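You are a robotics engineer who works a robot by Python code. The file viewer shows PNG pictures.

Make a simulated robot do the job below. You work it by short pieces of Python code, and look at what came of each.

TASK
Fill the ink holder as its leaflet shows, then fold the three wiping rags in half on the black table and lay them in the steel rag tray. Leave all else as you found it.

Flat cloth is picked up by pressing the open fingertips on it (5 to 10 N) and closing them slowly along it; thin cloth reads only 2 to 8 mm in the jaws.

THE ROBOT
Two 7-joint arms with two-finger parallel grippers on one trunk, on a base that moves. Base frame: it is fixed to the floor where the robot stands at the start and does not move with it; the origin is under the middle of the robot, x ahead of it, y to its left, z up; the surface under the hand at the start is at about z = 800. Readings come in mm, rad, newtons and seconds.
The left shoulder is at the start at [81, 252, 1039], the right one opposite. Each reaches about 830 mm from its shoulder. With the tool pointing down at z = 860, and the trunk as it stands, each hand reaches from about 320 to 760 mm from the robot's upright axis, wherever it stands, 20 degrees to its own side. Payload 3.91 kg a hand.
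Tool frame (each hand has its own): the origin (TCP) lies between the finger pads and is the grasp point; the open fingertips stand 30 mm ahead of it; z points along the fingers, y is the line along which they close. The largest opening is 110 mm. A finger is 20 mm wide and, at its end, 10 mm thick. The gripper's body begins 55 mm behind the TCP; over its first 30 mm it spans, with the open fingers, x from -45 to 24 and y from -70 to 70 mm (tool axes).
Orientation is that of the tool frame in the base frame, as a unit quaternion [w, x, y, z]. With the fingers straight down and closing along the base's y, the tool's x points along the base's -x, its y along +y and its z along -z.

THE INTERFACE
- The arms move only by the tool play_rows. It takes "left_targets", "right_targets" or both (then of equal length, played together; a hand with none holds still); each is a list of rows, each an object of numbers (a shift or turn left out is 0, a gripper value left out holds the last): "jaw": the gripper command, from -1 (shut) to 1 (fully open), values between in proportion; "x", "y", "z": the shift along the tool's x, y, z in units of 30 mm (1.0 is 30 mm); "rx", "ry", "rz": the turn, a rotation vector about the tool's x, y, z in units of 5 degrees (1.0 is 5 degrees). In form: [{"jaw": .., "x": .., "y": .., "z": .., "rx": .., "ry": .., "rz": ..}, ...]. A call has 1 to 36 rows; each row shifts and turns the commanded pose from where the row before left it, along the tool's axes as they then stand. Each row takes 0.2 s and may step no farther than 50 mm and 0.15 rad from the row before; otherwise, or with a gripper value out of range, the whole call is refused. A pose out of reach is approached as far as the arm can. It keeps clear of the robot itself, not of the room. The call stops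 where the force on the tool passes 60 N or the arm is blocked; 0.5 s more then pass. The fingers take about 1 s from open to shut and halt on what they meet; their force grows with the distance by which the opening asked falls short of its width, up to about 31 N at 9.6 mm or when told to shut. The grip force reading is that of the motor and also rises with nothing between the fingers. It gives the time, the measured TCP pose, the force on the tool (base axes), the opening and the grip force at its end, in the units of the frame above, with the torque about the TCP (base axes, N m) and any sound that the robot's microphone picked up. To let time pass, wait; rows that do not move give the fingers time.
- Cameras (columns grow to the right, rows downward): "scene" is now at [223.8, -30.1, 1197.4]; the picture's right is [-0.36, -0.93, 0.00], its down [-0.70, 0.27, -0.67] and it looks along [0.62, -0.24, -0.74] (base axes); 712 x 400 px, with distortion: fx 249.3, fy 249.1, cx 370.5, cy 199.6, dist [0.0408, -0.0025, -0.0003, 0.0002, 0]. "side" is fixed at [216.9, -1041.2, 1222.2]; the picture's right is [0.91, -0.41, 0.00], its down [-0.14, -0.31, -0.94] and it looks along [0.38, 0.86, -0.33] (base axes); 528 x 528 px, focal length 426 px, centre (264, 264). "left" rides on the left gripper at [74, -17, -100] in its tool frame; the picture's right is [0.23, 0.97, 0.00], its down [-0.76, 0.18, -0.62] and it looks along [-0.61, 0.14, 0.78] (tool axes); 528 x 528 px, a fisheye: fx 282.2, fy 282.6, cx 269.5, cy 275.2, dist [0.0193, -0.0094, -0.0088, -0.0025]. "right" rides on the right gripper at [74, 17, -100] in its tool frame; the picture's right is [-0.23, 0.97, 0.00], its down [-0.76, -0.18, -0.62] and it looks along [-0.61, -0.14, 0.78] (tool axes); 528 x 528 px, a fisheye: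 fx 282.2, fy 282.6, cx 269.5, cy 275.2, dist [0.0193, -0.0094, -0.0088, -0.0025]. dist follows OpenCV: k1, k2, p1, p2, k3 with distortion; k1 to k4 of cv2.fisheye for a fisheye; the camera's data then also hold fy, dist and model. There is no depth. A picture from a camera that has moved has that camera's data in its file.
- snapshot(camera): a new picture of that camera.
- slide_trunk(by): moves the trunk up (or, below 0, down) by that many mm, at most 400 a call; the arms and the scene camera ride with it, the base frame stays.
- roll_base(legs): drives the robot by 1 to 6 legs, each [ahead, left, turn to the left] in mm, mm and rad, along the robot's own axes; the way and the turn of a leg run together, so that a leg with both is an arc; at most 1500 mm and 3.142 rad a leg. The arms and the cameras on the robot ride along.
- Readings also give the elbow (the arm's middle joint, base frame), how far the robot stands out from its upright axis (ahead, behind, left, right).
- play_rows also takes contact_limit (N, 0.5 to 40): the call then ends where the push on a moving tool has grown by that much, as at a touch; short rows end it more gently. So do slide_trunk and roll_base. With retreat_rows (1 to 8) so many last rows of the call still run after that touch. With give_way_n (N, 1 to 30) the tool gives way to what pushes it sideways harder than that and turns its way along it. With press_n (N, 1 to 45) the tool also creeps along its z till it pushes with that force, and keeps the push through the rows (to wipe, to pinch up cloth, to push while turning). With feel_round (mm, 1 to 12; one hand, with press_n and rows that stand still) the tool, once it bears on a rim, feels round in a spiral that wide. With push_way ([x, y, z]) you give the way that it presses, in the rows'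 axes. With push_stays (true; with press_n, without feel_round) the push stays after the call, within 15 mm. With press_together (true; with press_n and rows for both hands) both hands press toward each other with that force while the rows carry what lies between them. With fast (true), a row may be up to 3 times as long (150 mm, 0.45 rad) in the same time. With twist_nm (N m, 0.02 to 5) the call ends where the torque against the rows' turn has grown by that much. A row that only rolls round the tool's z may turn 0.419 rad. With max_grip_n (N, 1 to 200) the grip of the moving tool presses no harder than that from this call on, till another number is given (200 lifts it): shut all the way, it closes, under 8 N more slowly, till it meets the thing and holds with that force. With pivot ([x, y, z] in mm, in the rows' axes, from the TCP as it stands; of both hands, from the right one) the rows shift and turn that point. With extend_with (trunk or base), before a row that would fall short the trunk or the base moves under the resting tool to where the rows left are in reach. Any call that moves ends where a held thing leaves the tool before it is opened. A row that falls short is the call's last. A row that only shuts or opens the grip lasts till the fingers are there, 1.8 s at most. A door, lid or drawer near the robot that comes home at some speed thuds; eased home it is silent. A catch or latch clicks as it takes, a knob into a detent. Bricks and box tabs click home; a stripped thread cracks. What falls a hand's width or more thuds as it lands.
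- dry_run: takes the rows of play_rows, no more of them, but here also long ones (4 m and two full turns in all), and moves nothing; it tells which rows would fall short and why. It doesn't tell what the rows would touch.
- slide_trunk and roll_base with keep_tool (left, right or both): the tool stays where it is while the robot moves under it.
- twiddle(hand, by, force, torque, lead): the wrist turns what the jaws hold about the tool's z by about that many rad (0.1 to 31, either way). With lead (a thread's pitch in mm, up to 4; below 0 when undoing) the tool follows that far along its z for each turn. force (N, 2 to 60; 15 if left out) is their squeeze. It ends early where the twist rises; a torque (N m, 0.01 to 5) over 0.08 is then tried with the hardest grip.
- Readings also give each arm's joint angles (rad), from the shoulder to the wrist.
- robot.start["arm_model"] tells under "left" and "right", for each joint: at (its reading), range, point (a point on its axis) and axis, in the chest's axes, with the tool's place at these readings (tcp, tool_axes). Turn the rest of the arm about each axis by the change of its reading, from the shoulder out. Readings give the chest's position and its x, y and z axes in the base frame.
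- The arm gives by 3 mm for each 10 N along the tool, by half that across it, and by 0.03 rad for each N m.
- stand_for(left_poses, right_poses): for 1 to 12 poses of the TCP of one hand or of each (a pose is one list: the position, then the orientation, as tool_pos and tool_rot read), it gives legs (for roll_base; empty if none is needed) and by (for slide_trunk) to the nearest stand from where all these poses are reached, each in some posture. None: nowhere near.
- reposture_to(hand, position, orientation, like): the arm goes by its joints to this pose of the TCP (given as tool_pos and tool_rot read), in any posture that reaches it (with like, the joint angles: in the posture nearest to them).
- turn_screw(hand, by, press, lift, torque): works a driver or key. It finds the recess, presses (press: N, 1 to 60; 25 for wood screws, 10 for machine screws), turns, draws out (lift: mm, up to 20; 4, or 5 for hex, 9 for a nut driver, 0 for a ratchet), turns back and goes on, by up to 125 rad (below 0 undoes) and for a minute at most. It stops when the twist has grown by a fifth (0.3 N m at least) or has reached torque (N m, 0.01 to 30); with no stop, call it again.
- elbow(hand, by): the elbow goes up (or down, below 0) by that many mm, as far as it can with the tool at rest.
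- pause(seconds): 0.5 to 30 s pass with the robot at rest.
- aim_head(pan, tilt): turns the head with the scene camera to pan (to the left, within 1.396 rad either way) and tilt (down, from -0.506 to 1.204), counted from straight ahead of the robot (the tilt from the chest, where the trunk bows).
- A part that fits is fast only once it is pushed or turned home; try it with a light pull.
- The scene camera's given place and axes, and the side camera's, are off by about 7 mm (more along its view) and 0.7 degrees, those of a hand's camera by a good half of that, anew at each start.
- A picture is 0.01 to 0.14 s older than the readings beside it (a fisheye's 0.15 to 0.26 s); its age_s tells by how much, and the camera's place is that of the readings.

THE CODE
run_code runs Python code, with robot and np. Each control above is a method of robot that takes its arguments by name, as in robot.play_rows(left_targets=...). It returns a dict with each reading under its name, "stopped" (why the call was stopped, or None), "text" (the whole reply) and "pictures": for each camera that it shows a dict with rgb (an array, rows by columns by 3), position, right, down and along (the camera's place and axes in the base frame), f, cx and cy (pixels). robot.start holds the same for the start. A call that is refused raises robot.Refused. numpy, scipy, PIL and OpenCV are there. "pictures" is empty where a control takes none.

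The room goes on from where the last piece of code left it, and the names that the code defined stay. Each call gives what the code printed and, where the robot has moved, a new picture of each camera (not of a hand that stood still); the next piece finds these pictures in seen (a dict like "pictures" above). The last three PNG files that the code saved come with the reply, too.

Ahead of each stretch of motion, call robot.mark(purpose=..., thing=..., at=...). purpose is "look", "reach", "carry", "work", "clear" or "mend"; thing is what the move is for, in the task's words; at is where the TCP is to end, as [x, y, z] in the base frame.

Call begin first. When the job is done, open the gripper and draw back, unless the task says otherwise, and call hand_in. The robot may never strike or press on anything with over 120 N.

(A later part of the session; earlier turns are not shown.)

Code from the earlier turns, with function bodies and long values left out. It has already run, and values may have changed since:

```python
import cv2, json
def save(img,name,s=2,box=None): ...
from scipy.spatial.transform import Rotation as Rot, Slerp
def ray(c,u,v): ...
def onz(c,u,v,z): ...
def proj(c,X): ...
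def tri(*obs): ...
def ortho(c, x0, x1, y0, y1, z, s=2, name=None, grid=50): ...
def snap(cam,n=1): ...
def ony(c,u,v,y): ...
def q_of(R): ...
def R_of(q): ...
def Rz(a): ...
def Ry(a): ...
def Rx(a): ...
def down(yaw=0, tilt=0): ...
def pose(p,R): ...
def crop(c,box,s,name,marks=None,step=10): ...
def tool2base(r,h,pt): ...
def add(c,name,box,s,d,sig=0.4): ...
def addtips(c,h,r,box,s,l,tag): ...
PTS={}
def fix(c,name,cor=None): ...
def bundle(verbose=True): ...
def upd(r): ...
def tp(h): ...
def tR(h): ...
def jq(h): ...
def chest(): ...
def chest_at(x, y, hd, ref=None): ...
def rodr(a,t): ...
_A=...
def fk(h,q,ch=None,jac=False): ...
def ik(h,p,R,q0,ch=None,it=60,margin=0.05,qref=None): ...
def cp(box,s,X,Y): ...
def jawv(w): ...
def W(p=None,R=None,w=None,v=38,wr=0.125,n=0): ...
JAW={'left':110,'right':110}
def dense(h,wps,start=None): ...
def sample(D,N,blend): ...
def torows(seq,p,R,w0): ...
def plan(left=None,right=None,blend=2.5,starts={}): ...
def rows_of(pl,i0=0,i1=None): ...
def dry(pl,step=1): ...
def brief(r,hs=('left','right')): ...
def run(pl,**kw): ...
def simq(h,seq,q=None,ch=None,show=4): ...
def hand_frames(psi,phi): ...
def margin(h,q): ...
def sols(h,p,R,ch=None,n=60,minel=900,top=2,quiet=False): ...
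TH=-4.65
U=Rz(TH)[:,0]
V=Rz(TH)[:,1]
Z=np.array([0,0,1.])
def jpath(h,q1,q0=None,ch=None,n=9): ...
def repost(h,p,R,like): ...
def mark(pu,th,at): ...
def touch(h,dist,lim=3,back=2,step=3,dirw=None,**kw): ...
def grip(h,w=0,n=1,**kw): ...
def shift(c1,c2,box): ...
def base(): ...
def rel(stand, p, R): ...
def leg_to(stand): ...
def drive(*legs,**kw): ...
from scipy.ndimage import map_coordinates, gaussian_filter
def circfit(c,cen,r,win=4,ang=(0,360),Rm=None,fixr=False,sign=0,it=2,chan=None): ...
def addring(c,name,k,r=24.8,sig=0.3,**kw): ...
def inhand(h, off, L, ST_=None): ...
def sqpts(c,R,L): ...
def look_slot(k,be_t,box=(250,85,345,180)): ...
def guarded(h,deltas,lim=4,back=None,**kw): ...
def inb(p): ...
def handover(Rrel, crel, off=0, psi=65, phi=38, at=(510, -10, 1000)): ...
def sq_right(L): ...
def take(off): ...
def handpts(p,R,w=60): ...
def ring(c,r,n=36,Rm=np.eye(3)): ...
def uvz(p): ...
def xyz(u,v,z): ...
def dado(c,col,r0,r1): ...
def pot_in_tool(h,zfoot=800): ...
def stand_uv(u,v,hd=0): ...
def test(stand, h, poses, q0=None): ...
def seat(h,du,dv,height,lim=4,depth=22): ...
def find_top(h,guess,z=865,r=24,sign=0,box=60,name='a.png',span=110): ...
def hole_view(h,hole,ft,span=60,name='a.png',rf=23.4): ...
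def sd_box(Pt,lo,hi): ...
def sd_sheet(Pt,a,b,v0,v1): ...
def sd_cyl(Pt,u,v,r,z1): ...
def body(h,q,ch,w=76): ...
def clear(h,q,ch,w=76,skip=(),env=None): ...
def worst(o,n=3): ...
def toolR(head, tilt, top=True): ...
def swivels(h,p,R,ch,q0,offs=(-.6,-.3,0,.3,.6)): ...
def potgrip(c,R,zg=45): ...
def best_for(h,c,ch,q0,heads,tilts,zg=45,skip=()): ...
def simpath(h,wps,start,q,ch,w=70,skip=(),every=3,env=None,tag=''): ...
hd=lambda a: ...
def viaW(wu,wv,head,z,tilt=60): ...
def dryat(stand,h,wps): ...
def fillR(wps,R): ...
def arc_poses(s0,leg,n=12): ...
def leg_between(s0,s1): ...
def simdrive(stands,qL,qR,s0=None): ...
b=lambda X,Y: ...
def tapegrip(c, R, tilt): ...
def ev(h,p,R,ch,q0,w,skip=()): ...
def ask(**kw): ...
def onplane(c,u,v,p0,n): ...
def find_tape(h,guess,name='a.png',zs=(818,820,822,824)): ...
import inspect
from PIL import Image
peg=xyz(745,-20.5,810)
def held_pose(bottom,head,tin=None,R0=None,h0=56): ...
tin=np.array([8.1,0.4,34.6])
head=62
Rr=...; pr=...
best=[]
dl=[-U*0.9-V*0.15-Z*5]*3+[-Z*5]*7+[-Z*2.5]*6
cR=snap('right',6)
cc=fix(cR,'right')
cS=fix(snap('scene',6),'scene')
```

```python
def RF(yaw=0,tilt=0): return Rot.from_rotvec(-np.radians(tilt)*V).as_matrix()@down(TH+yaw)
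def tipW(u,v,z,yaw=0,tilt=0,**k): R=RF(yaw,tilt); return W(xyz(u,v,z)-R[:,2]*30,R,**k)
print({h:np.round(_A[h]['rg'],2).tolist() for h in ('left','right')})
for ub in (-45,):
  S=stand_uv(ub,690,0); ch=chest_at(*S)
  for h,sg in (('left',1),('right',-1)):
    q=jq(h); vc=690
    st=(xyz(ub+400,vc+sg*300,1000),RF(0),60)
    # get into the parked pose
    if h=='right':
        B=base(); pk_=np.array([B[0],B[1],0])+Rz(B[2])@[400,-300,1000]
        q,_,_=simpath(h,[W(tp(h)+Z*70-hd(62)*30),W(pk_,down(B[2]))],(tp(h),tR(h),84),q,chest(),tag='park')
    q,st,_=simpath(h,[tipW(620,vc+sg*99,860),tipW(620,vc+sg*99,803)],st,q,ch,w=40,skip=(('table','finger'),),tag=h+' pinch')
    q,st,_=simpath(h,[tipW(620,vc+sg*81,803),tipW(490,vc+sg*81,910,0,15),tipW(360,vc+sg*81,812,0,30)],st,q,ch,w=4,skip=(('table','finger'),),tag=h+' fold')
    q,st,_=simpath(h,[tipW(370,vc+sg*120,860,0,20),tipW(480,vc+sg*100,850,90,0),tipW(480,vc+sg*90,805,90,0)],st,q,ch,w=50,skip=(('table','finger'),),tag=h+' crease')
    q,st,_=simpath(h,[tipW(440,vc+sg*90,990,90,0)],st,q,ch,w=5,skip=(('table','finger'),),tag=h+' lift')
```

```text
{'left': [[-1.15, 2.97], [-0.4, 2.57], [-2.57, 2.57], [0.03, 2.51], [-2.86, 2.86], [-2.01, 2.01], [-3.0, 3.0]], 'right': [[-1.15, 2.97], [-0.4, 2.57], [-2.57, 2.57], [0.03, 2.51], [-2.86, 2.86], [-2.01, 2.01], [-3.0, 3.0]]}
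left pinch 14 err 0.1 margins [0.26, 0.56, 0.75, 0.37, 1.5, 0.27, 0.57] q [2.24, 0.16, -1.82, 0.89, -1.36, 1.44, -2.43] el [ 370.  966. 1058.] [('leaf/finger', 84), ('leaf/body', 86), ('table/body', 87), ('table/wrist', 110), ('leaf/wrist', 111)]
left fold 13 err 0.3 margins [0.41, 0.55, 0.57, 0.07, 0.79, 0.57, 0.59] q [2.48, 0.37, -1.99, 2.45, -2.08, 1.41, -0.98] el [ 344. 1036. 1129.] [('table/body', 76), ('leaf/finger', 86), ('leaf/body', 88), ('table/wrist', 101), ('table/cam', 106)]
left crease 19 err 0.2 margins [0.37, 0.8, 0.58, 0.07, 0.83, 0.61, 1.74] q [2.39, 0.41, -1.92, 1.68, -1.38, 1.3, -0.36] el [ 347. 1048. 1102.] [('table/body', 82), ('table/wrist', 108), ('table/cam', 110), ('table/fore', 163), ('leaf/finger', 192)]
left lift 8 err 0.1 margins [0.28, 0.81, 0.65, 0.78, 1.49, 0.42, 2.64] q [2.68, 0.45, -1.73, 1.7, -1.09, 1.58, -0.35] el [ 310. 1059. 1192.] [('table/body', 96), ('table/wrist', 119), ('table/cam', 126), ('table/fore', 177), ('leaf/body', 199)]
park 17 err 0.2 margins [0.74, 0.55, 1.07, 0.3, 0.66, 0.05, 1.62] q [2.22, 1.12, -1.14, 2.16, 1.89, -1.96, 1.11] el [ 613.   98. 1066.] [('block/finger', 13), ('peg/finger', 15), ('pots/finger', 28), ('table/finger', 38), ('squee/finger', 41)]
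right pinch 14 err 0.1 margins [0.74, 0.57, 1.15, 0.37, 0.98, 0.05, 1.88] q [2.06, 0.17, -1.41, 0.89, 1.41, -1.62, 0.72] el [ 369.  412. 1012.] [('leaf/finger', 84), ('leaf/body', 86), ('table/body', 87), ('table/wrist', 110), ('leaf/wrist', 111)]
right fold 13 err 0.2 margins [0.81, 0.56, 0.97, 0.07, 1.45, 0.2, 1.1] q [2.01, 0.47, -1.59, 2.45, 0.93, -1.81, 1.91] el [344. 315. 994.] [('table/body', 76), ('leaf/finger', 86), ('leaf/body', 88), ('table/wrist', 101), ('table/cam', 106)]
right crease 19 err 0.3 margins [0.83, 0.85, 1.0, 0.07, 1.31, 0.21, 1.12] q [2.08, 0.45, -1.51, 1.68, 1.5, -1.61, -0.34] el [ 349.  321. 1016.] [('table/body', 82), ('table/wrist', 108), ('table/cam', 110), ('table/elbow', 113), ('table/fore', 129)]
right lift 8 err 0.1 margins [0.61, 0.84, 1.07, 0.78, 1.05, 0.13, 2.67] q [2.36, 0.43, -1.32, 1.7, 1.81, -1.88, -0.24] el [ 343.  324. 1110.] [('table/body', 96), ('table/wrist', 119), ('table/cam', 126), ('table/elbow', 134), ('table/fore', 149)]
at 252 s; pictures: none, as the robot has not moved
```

```python
p0=tp('right'); R0=tR('right'); B=base()
pk_=np.array([B[0],B[1],0])+Rz(B[2])@[440,-310,965]
wps=[W(p0+Z*62-hd(62)*26,R0,v=26),W(xyz(690,40,965),Rot.from_rotvec(Rot.from_matrix(down(B[2])@R0.T).as_rotvec()*0.3).as_matrix()@R0,w=60),W(pk_,down(B[2]),w=40)]
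qR,_,_=simpath('right',wps,(p0,R0,84),jq('right'),chest(),w=84)
SP=stand_uv(-55,690,0); legs=simdrive([SP],jq('left'),qR)
mark('clear','second tape roll',pk_)
grip('right',84)
pl=plan(right=wps); d=dry(pl)
if 'short' not in d['text']: r=run(pl)
```

```text
17 err 0.2 margins [0.93, 0.51, 1.07, 0.36, 0.66, 0.05, 1.62] q [2.04, 1.07, -1.06, 2.06, 1.72, -1.96, 1.0] el [ 622.  109. 1035.] [('block/finger', 9), ('peg/finger', 22), ('pots/finger', 24), ('table/finger', 36), ('peg/body', 56)]
leg [-197.1  227.5   -0.4] body-table 58 legs-frame 116 [('pots/rfinger', 52), ('block/rfinger', 83), ('squee/rfinger', 99), ('pots/relbow', 107)]
t 252.3 stopped: None | base [220.6, 488.9, 0.301] chest [282.2, 508.1, 1052.5]
  right [733.6, -90.4, 862.2] F [-0.2, 0.5, 0.0] T [-0.01, -0.02, 0.0] w 84.1 0.1 q [1.94, 1.9, -1.51, 1.32, 2.2, -1.32, -1.38] el [395.4, -63.5, 1058.7]
   ["right joints allow a turn about the tool's z of: [4.712, -1.571]"]
dry 17 rows: every row is in reach
t 256.2 stopped: None | base [220.6, 488.9, 0.301] chest [282.1, 508.1, 1052.8]
  right [732.1, 323.3, 963.3] F [-0.2, -1.2, 0.3] T [-0.02, -0.02, -0.02] w 39.5 0.0 q [2.01, 1.07, -1.03, 2.07, 1.71, -1.97, 1.01] el [630.0, 58.6, 1027.7]
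   ["right joints allow a turn about the tool's z of: [1.92, -4.014]"]
  err right [-0.6  0.  -1.7] [-0.29, -0.39, 0.12]
at 256 s; pictures: scene, right, side
```

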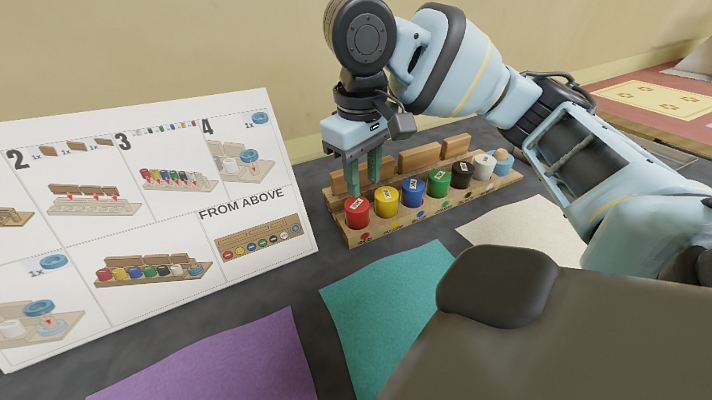

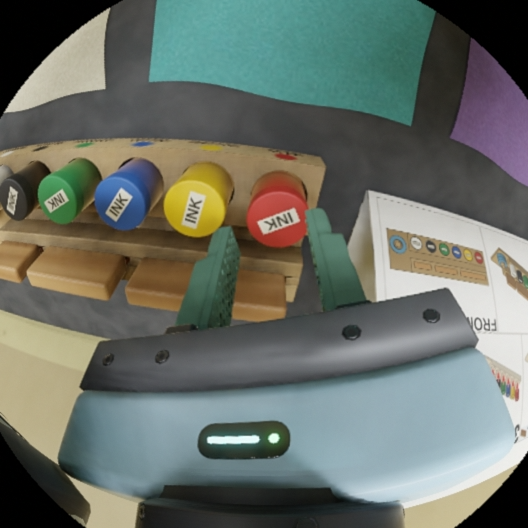

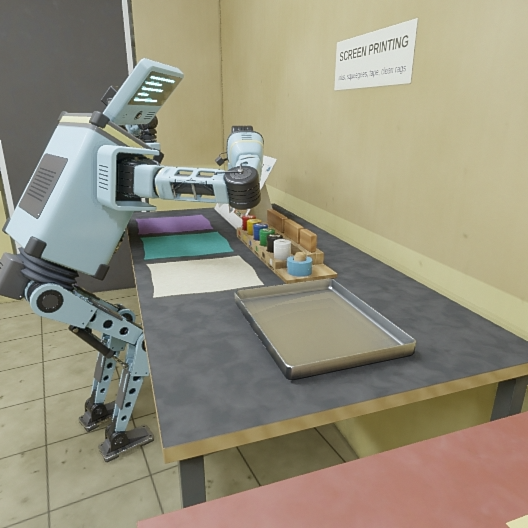

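```python
print([uvz(PTS[k]).round() for k in('vFR','vNL','vNR','tFL','tFR','tNL','tNR','cFL','cFR','cNL','cNR')])
mark('reach','purple rag',xyz(620,590,833))
drive(leg_to(SP))
r=upd(robot.aim_head(pan=0.0,tilt=0.8))
print(uvz([*base()[:2],0]),base()[2]-TH)
cS=fix(snap('scene',4),'scene')
def orthoT(c,u0,u1,v0,v1,z,s=2,name=None,grid=50,marks=None):
    us=np.arange(u1,u0,-1/s); vs=np.arange(v1,v0,-1/s); UU,VV=np.meshgrid(us,vs,indexing='ij')
    P=UU.reshape(-1,1)*U+VV.reshape(-1,1)*V+z*Z; uv=proj(c,P).astype(np.float32)
    im=np.ascontiguousarray(cv2.remap(c['rgb'],uv[:,0].reshape(UU.shape),uv[:,1].reshape(UU.shape),cv2.INTER_CUBIC))
    if grid:
        ov=im.copy()
        for x in range(int(np.ceil(u0/grid)*grid),int(u1)+1,grid):
            k=int(round((u1-x)*s)); cv2.line(ov,(0,k),(im.shape[1],k),(255,255,255),1)
            for g_ in(im,ov): cv2.putText(g_,str(x),(2,k-2),0,0.45,(255,0,0),1)
        for y in range(int(np.ceil(v0/grid)*grid),int(v1)+1,grid):
            k=int(round((v1-y)*s)); cv2.line(ov,(k,0),(k,im.shape[0]),(255,255,255),1)
            for g_ in(im,ov): cv2.putText(g_,str(y),(k+2,12),0,0.45,(255,0,0),1)
        im=cv2.addWeighted(im,0.75,ov,0.25,0)
    if marks is not None:
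        for m in marks: cv2.circle(im,(int((v1-m[1])*s),int((u1-m[0])*s)),3,(255,255,0),-1)
    if name: Image.fromarray(im).save(name)
    return im
orthoT(cS,300,700,480,900,802,2.5,'a.png')
```

```text
[array([629., 555., 800.]), array([352., 814., 800.]), array([349., 560., 800.]), array([635., 507., 800.]), array([632., 254., 800.]), array([352., 512., 800.]), array([349., 261., 800.]), array([636., 206., 800.]), array([634., -47., 799.]), array([353., 212., 800.]), array([349., -41., 799.])]
t 258.9 stopped: None | base [4.2, 691.8, -0.081] chest [66.4, 685.4, 1053.2]
  left [429.4, 959.0, 1001.7] F [-0.1, 0.5, 0.1] T [-0.01, 0.0, 0.0] w 59.8 0.1 q [2.71, 1.14, -1.71, 2.15, -1.18, 1.75, -2.12] el [264.7, 1213.9, 1124.9]
  right [417.7, 347.5, 963.0] F [0.3, 0.2, 0.0] T [0.01, 0.05, 0.0] w 39.5 0.0 q [2.01, 1.07, -1.03, 2.07, 1.71, -1.97, 1.01] el [227.0, 139.3, 1030.2]
stands out [490.0, 315.0, 611.0, 608.0]
[-52.3 690.1   0. ] 0.00904185944033209
at 260 s; pictures: scene, right, left, side, a.png
```

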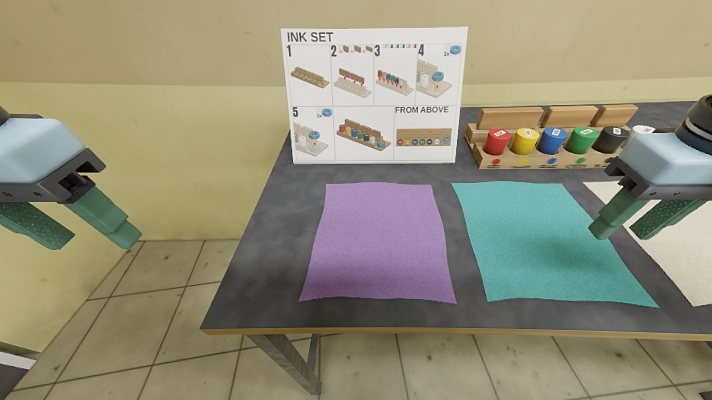

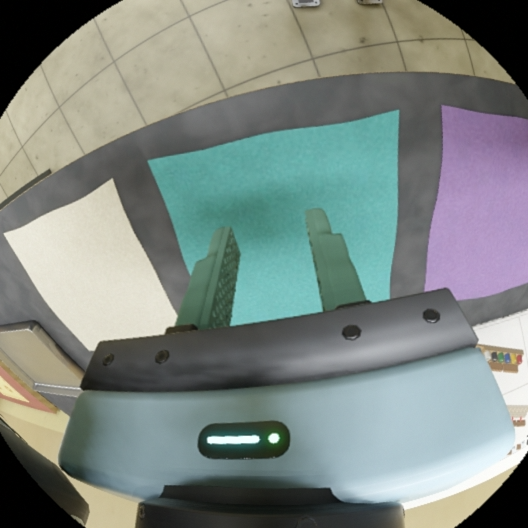

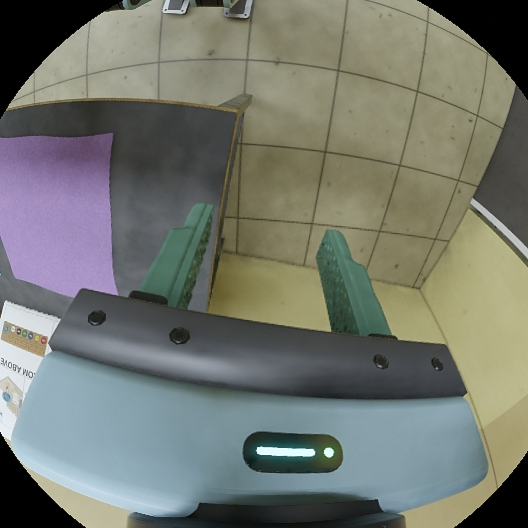

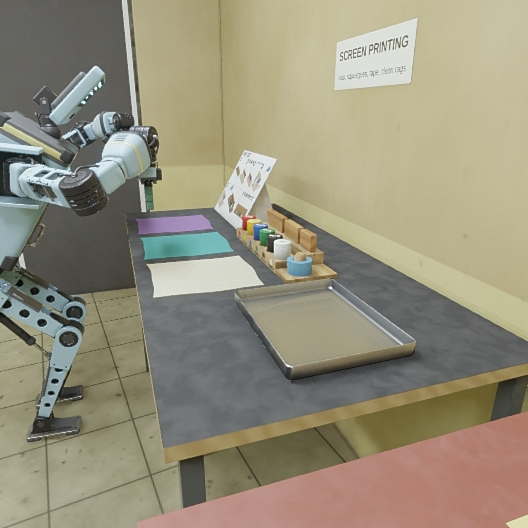

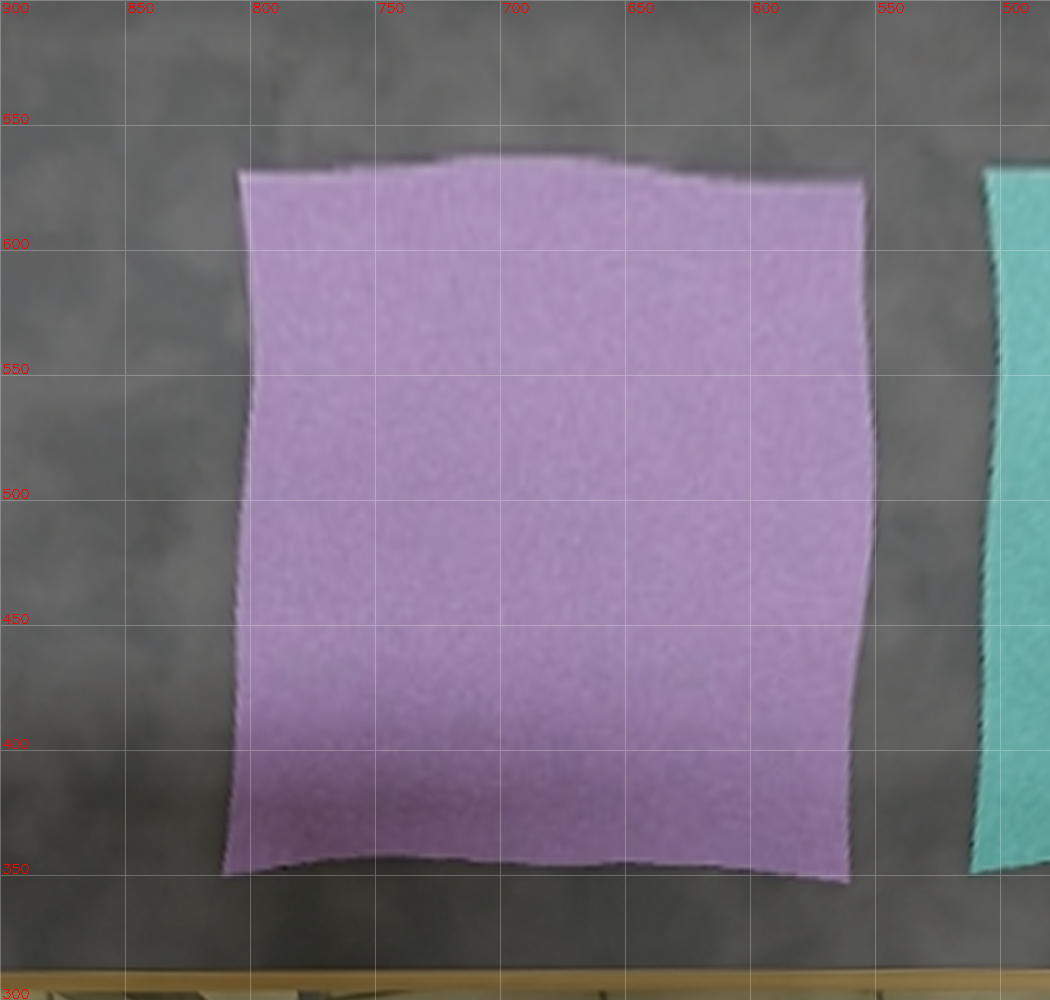

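```python
FLp=(632,804); FRp=(628,555); NLp=(349,811); NRp=(347,560)
gl=(FLp[0]-11,FLp[1]-26); gr=(FRp[0]-11,FRp[1]+26)
def seq(g,sg,vend):
    return [tipW(g[0],g[1],803,v=80,wr=.3),tipW(g[0],g[1]-sg*18,803,w=4),tipW(490,g[1]-sg*18,910,0,15,v=80,wr=.3),tipW(358,g[1]-sg*18+5,812,0,30,v=80,wr=.3)]
pl=plan(left=seq(gl,1,0),right=seq(gr,-1,0),blend=1); d=dry(pl)
def seq2(g,sg,x):
    return [tipW(g[0],g[1],803,v=80,wr=.3),tipW(g[0],g[1]-sg*x,803,w=4,n=3)]
for x in (24,28): d=dry(plan(left=seq2(gl,1,x),right=seq2(gr,-1,x),blend=1))
```

```text
Traceback (most recent call last):
  File "code98", line 5, in <module>
    pl=plan(left=seq(gl,1,0),right=seq(gr,-1,0),blend=1); d=dry(pl)
                 ~~~^^^^^^^^
  File "code98", line 4, in seq
    return [tipW(g[0],g[1],803,v=80,wr=.3),tipW(g[0],g[1]-sg*18,803,w=4),tipW(490,g[1]-sg*18,910,0,15,v=80,wr=.3),tipW(358,g[1]-sg*18+5,812,0,30,v=80,wr=.3)]
            ~~~~^^^^^^^^^^^^^^^^^^^^^^^^^^
TypeError: tipW() got multiple values for argument 'v'
at 260 s; pictures: none, as the robot has not moved
```

```python
def tipW(u_,v_,z_,yaw=0,tilt=0,**k): R=RF(yaw,tilt); return W(xyz(u_,v_,z_)-R[:,2]*30,R,**k)
pl=plan(left=seq(gl,1,0),right=seq(gr,-1,0),blend=1); d=dry(pl)
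def seq2(g,sg,x):
    return [tipW(g[0],g[1],803,v=80,wr=.3),tipW(g[0],g[1]-sg*x,803,w=4,n=3)]
for x in (18,24,28): d=dry(plan(left=seq2(gl,1,x),right=seq2(gr,-1,x),blend=1))
```

```text
dry 11 rows: every row is in reach
dry 9 rows: every row is in reach
dry 9 rows: every row is in reach
dry 9 rows: every row is in reach
at 260 s; pictures: scene, side
```

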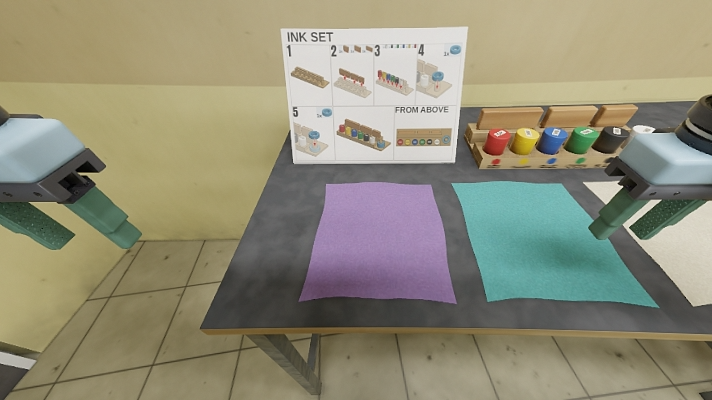

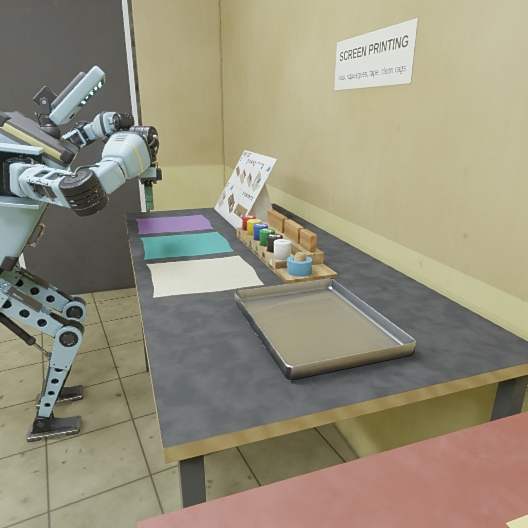

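```python
cc=fix(snap('right',2),'right'); Rr=tR('right'); pr=tp('right'); o_=Rr.T@(cc['position']-pr)
for px in ((81,388),(100,341),(447,288),(478,342),(59,462),(513,438),(137,505),(402,505)):
    d_=Rr.T@np.ravel(ray(cc,*px)); print(px,[np.round(o_+d_*(x-o_[0])/d_[0],0).tolist() for x in (15,24,30)])
```

```text
(81, 388) [[15.0, -66.0, -67.0], [24.0, -54.0, -72.0], [30.0, -46.0, -76.0]]
(100, 341) [[15.0, -66.0, -45.0], [24.0, -55.0, -53.0], [30.0, -47.0, -59.0]]
(447, 288) [[15.0, 61.0, -45.0], [24.0, 55.0, -53.0], [30.0, 51.0, -59.0]]
(478, 342) [[15.0, 61.0, -67.0], [24.0, 55.0, -72.0], [30.0, 51.0, -76.0]]
(59, 462) [[15.0, -64.0, -97.0], [24.0, -53.0, -98.0], [30.0, -45.0, -98.0]]
(513, 438) [[15.0, 60.0, -97.0], [24.0, 54.0, -98.0], [30.0, 50.0, -98.0]]
(137, 505) [[15.0, -30.0, -102.0], [24.0, -23.0, -103.0], [30.0, -19.0, -103.0]]
(402, 505) [[15.0, 30.0, -102.0], [24.0, 29.0, -103.0], [30.0, 28.0, -103.0]]
at 260 s; pictures: none, as the robot has not moved
```

```python
OP=44
gl=(FLp[0]-11,FLp[1]-7-OP/2); gr=(FRp[0]-11,FRp[1]+7+OP/2)
def appr(g,sg): return [tipW(g[0]-25,g[1]+sg*25,865,w=OP),tipW(g[0],g[1],832,v=26),tipW(g[0],g[1],812,v=12)]
pl=plan(left=appr(gl,1),right=appr(gr,-1)); d=dry(pl)
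if 'short' not in d['text']:
    mark('reach','purple rag',xyz(*gr,833)); r=run(pl)
def handview(name='a.png',box=(170,130,370,300),s=3):
    ims=[crop(snap(h,3),box,s,None,step=20) for h in('right','left')]; Image.fromarray(np.hstack(ims)).save(name)
handview()
```

```text
dry 15 rows: every row is in reach
t 263.9 stopped: None | base [3.8, 692.1, -0.081] chest [67.6, 686.7, 1051.9]
  left [680.8, 722.9, 840.7] F [-0.2, 0.6, -0.3] T [-0.02, 0.0, -0.01] w 43.7 0.1 q [2.22, 0.09, -1.78, 0.77, -1.38, 1.47, -2.47] el [435.5, 908.6, 1054.7]
  right [662.7, 531.5, 842.2] F [-0.1, -0.7, -0.4] T [0.0, 0.01, 0.02] w 43.7 0.1 q [2.08, 0.16, -1.44, 0.85, 1.44, -1.62, 0.69] el [395.4, 383.0, 1024.9]
   ["left joints allow a turn about the tool's z of: [0.524, -5.585]", "right joints allow a turn about the tool's z of: [2.269, -3.665]"]
  err left [-1.   0.8 -1.3] [0.11, -0.12, 0.18]
  err right [ 0.4 -0.6  0.2] [0.0, 0.11, -0.16]
at 264 s; pictures: scene, right, left, side, a.png
```

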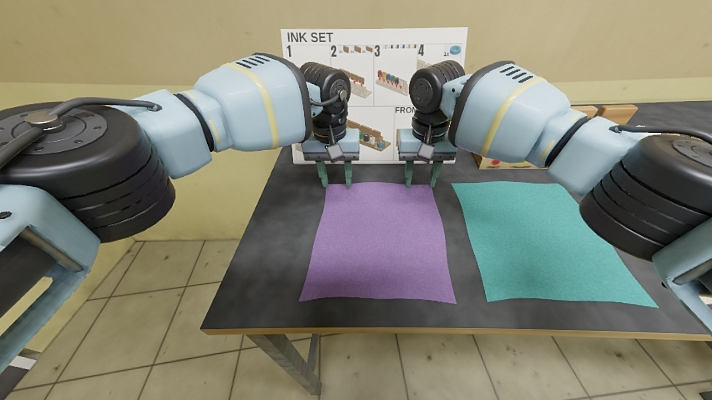

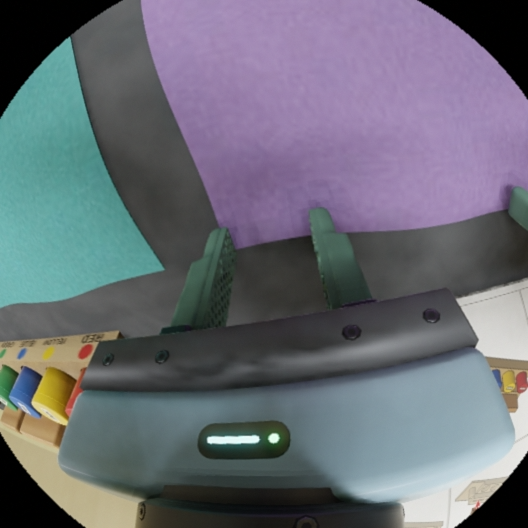

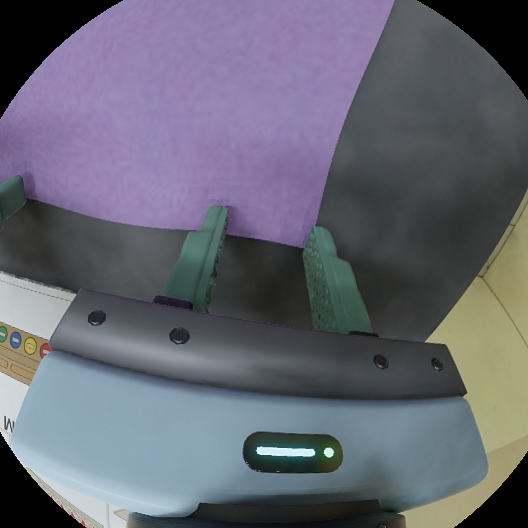

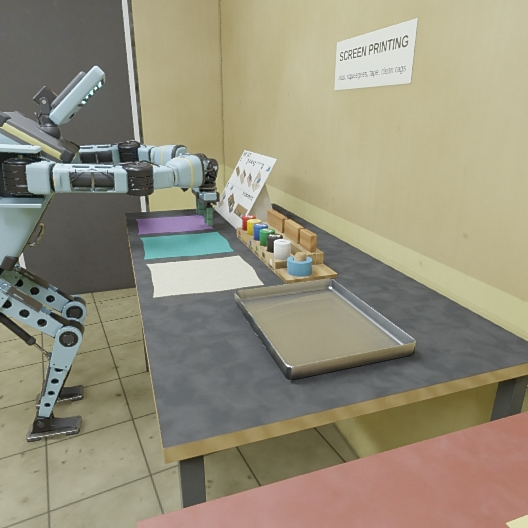

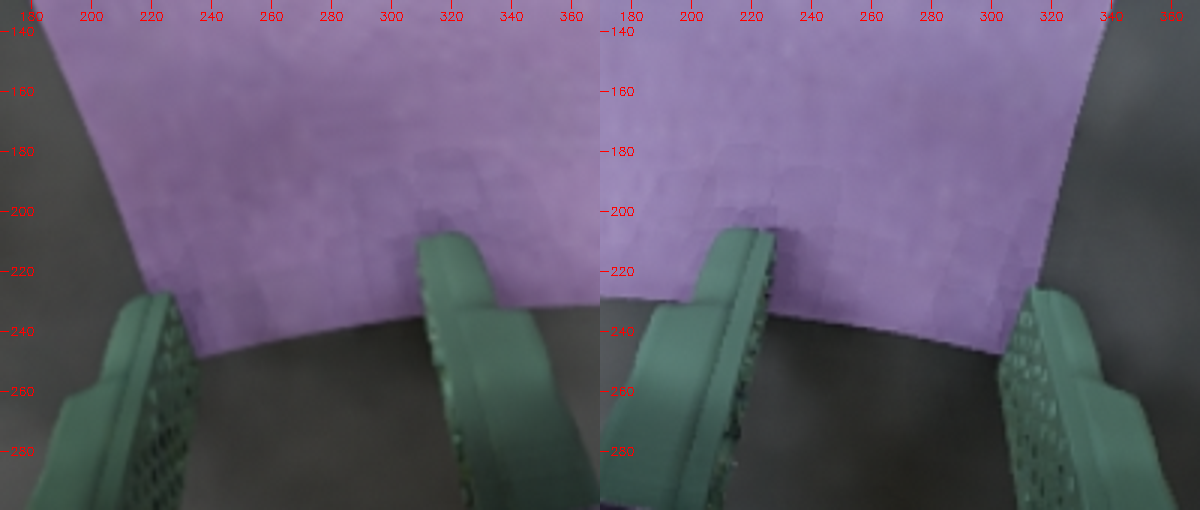

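```python
def foot(h,w):
    p=tp(h); R=tR(h); out=[]
    for sg in(-1,1):
        for x in(-10,10):
            for y in(w/2,w/2+10): out.append(uvz(p+R@[x,sg*y,30]))
    return out
def footview(name='a.png',z=802,w=OP,ext=(70,30,60),s=5):
    ims=[]
    for h in('left','right'):
        c=fix(snap(h,4),h); q_=uvz(tp(h)); ims.append(orthoT(c,round(q_[0])-ext[0],round(q_[0])+ext[1],round(q_[1])-ext[2],round(q_[1])+ext[2],z,s,None,20,foot(h,w)))
    Image.fromarray(np.hstack(ims)).save(name); return ims
ims=footview()
c=fix(snap('right',8),'right'); im=orthoT(c,530,630,560,680,802,8,None,0).astype(float).mean(2); im=im-gaussian_filter(im,30); Image.fromarray(np.clip(128+im*25,0,255).astype('uint8')).save('b.png')
```

```text
at 264 s; pictures: a.png, b.png
```

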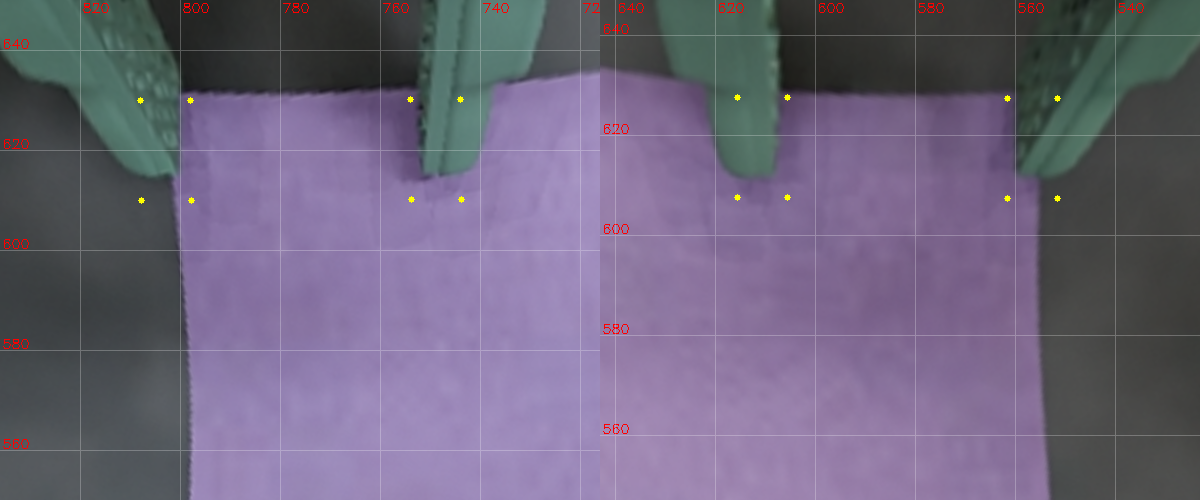

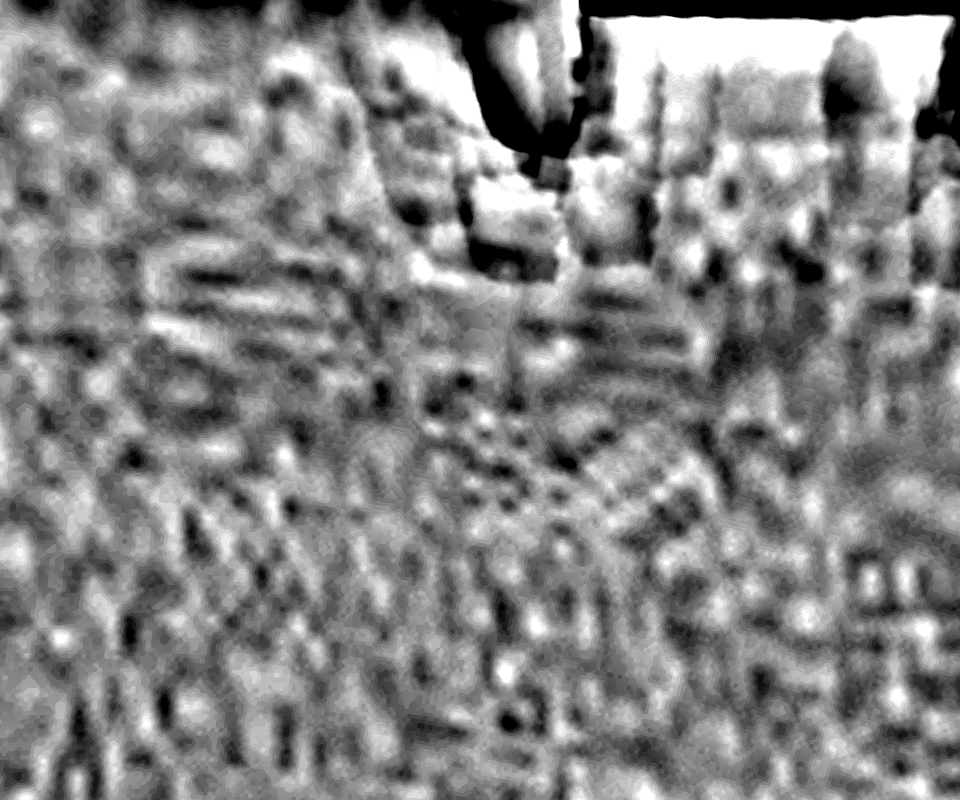

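```python
def row(h,d=(0,0,0),w=None):
    x=tR(h).T@np.array(d,float)/30; o=dict(x=float(x[0]),y=float(x[1]),z=float(x[2]))
    if w is not None: o['jaw']=jawv(w)
    return o
mark('work','purple rag',xyz(*gr,833))
L=[row('left',-V*3-Z*2)]+[{}]*5; Rr_=[row('right',V*1-Z*3)]+[{}]*5
r=upd(robot.play_rows(left_targets=L,right_targets=Rr_,press_n=7)); brief(r)
print(uvz(tp('left')),uvz(tp('right'))); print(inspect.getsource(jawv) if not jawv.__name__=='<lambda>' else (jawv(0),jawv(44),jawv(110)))
handview()
```

```text
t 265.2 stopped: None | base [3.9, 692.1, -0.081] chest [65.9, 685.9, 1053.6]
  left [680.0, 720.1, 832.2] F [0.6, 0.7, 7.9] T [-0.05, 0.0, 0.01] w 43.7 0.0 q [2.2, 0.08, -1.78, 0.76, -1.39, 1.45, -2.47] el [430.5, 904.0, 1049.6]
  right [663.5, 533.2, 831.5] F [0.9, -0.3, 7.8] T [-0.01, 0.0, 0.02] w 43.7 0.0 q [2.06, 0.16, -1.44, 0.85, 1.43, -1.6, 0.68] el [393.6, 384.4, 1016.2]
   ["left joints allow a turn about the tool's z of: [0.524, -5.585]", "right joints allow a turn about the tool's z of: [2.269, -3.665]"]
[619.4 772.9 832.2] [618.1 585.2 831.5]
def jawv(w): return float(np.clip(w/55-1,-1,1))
at 265 s; pictures: scene, right, left, side, a.png
```

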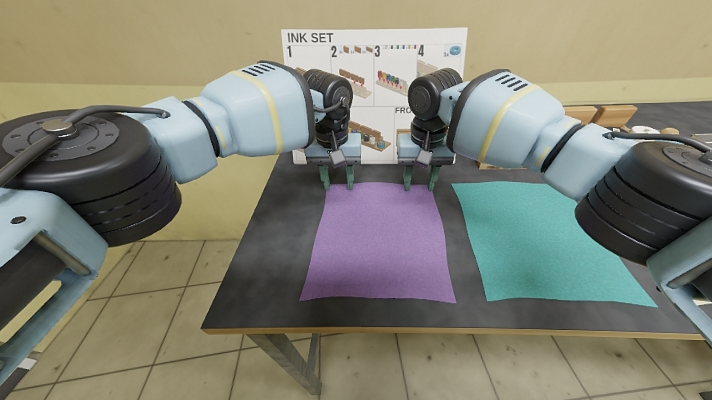

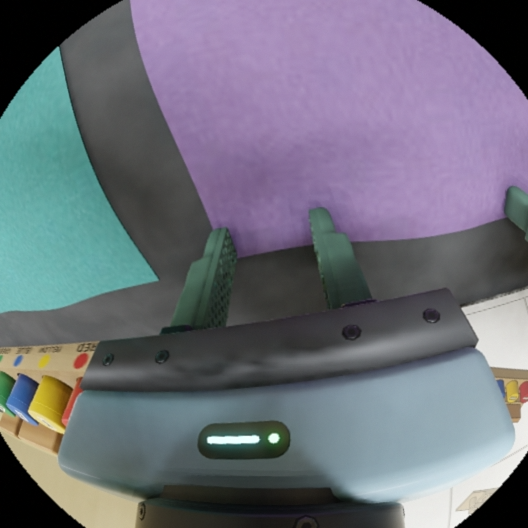

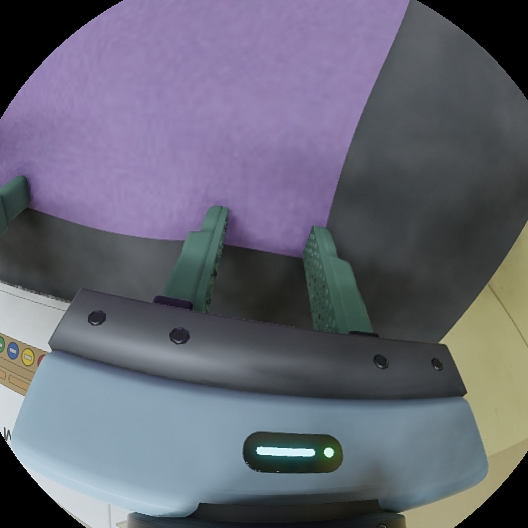

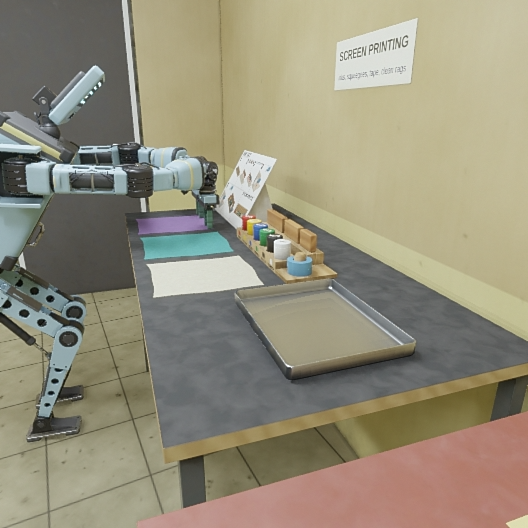

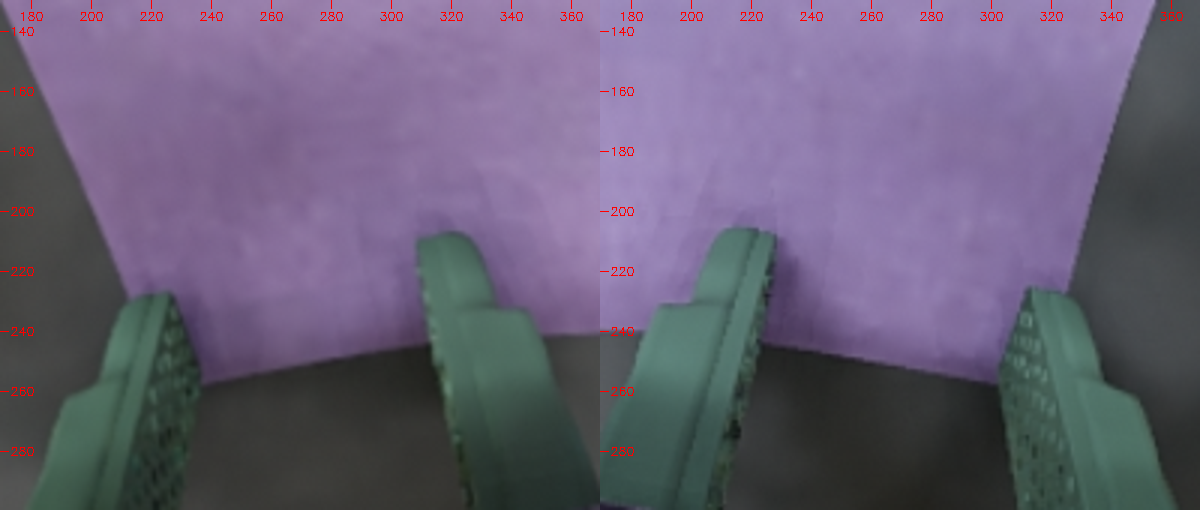

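```python
def pinch(op,dL,dR,press=7,step=4,pre=None):
    ws=list(np.arange(op-step,1,-step)); n=len(ws)
    L=(pre[0] if pre else [])+[row('left',np.array(dL)/n,w) for w in ws]+[row('left',w=0),{}]
    Rr_=(pre[1] if pre else [])+[row('right',np.array(dR)/n,w) for w in ws]+[row('right',w=0),{}]
    r=upd(robot.play_rows(left_targets=L,right_targets=Rr_,press_n=press)); JAW['left']=JAW['right']=0; brief(r)
    print(uvz(tp('left')),uvz(tp('right'))); return r
r=pinch(OP,-V*19,V*19)
handview()
```

```text
t 272.6 stopped: None | base [3.9, 692.1, -0.081] chest [65.9, 686.0, 1053.5]
  left [679.0, 702.8, 832.0] F [-0.3, 3.2, 7.2] T [0.1, 0.02, -0.02] w 2.7 5.2 q [2.19, 0.02, -1.78, 0.7, -1.4, 1.46, -2.47] el [432.7, 886.0, 1049.3]
  right [664.2, 551.5, 831.3] F [0.0, -2.6, 7.0] T [-0.05, 0.0, -0.02] w 2.9 11.4 q [2.06, 0.11, -1.44, 0.8, 1.42, -1.6, 0.69] el [395.9, 401.1, 1017.1]
   ["left joints allow a turn about the tool's z of: [0.524, -5.585]", "right joints allow a turn about the tool's z of: [2.269, -3.665]"]
[619.8 755.5 832. ] [617.3 603.5 831.3]
at 273 s; pictures: scene, right, left, side, a.png
```

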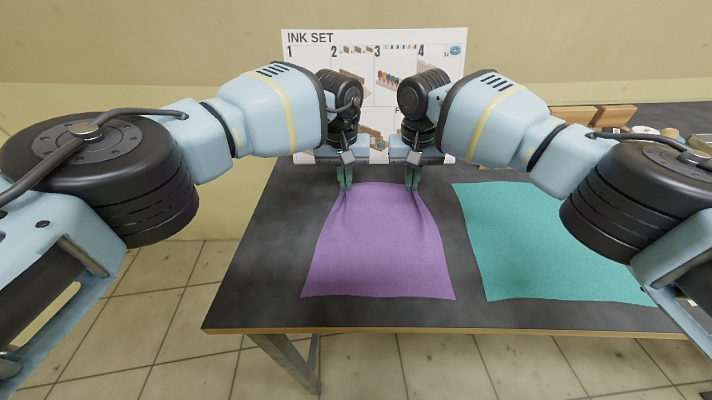

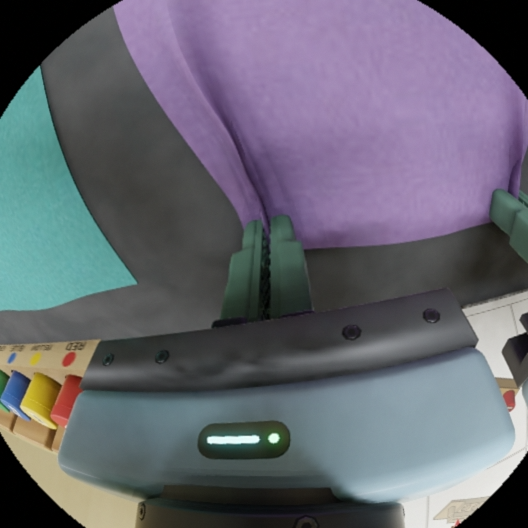

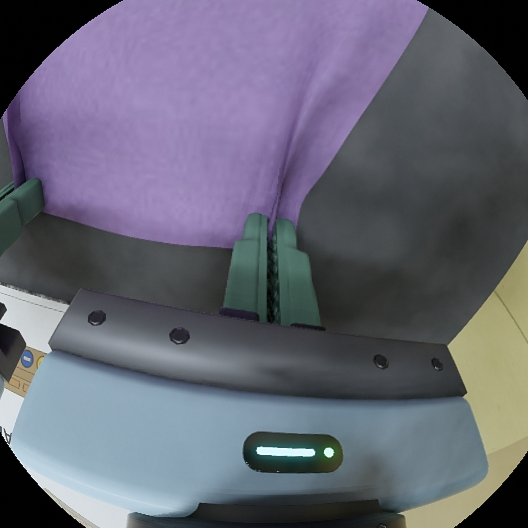

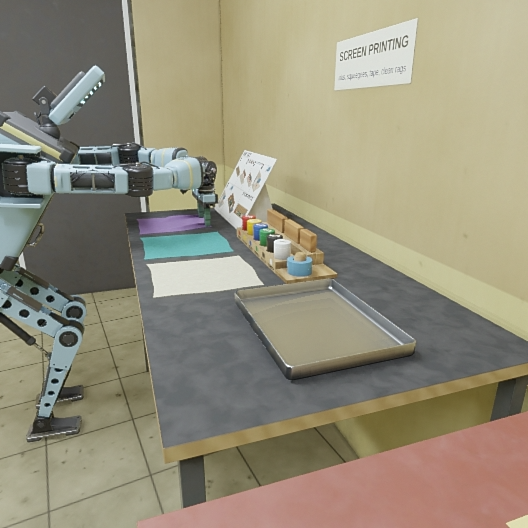

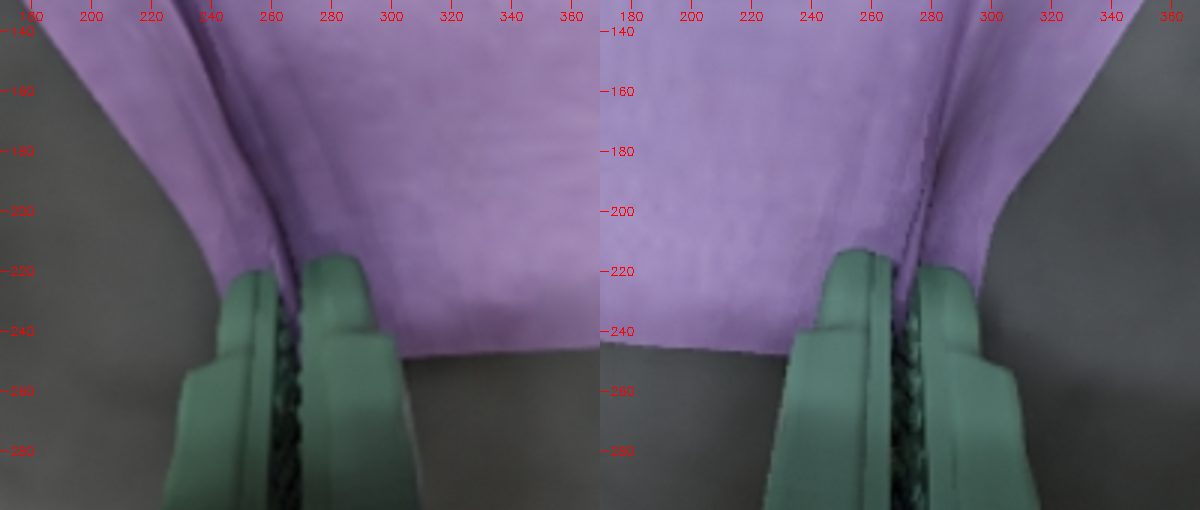

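```python
cS=fix(snap('scene',4),'scene'); orthoT(cS,300,700,500,860,802,2.5,'a.png')
def foldwps(h,uend,vend,tilt=30,zend=815,peak=0.86):
    u0,v0,z0=uvz(tp(h)); z0-=30; L_=(u0-uend)/2; uc=(u0+uend)/2; out=[]
    for x,y in((0.96,0.12),(0.76,0.42),(0.42,0.72),(0,peak),(-0.42,0.76),(-0.76,0.46),(-0.94,0.24)):
        f_=(1-x)/2; out.append(tipW(uc+x*L_,v0+(vend-v0)*f_,802+y*L_,0,tilt*min(1,f_*1.05),v=10 if x>0.9 else 20))
    out.append(tipW(uend,vend,zend,0,tilt,v=12)); return out
wl=foldwps('left',368,762); wr_=foldwps('right',366,609)
for h,w_ in(('left',wl),('right',wr_)): simpath(h,w_,(tp(h),tR(h),0),jq(h),chest(),w=3,skip=(('table','finger'),),tag=h)
pl=plan(left=wl,right=wr_,blend=2); d=dry(pl)
```

```text
left 22 err 0.1 margins [0.43, 0.43, 0.61, 0.14, 0.79, 0.54, 0.53] q [2.43, 0.37, -1.96, 2.38, -2.08, 1.42, -1.06] el [ 336. 1038. 1120.] [('table/body', 77), ('leaf/finger', 85), ('leaf/body', 87), ('table/cam', 103), ('table/wrist', 103)]
right 22 err 0.1 margins [0.79, 0.51, 0.96, 0.11, 1.44, 0.24, 1.13] q [2.03, 0.48, -1.6, 2.4, 0.93, -1.76, 1.87] el [ 334.  310. 1003.] [('table/body', 77), ('leaf/finger', 87), ('leaf/body', 89), ('table/wrist', 103), ('table/cam', 104)]
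dry 22 rows: every row is in reach
at 273 s; pictures: scene, side, a.png
```

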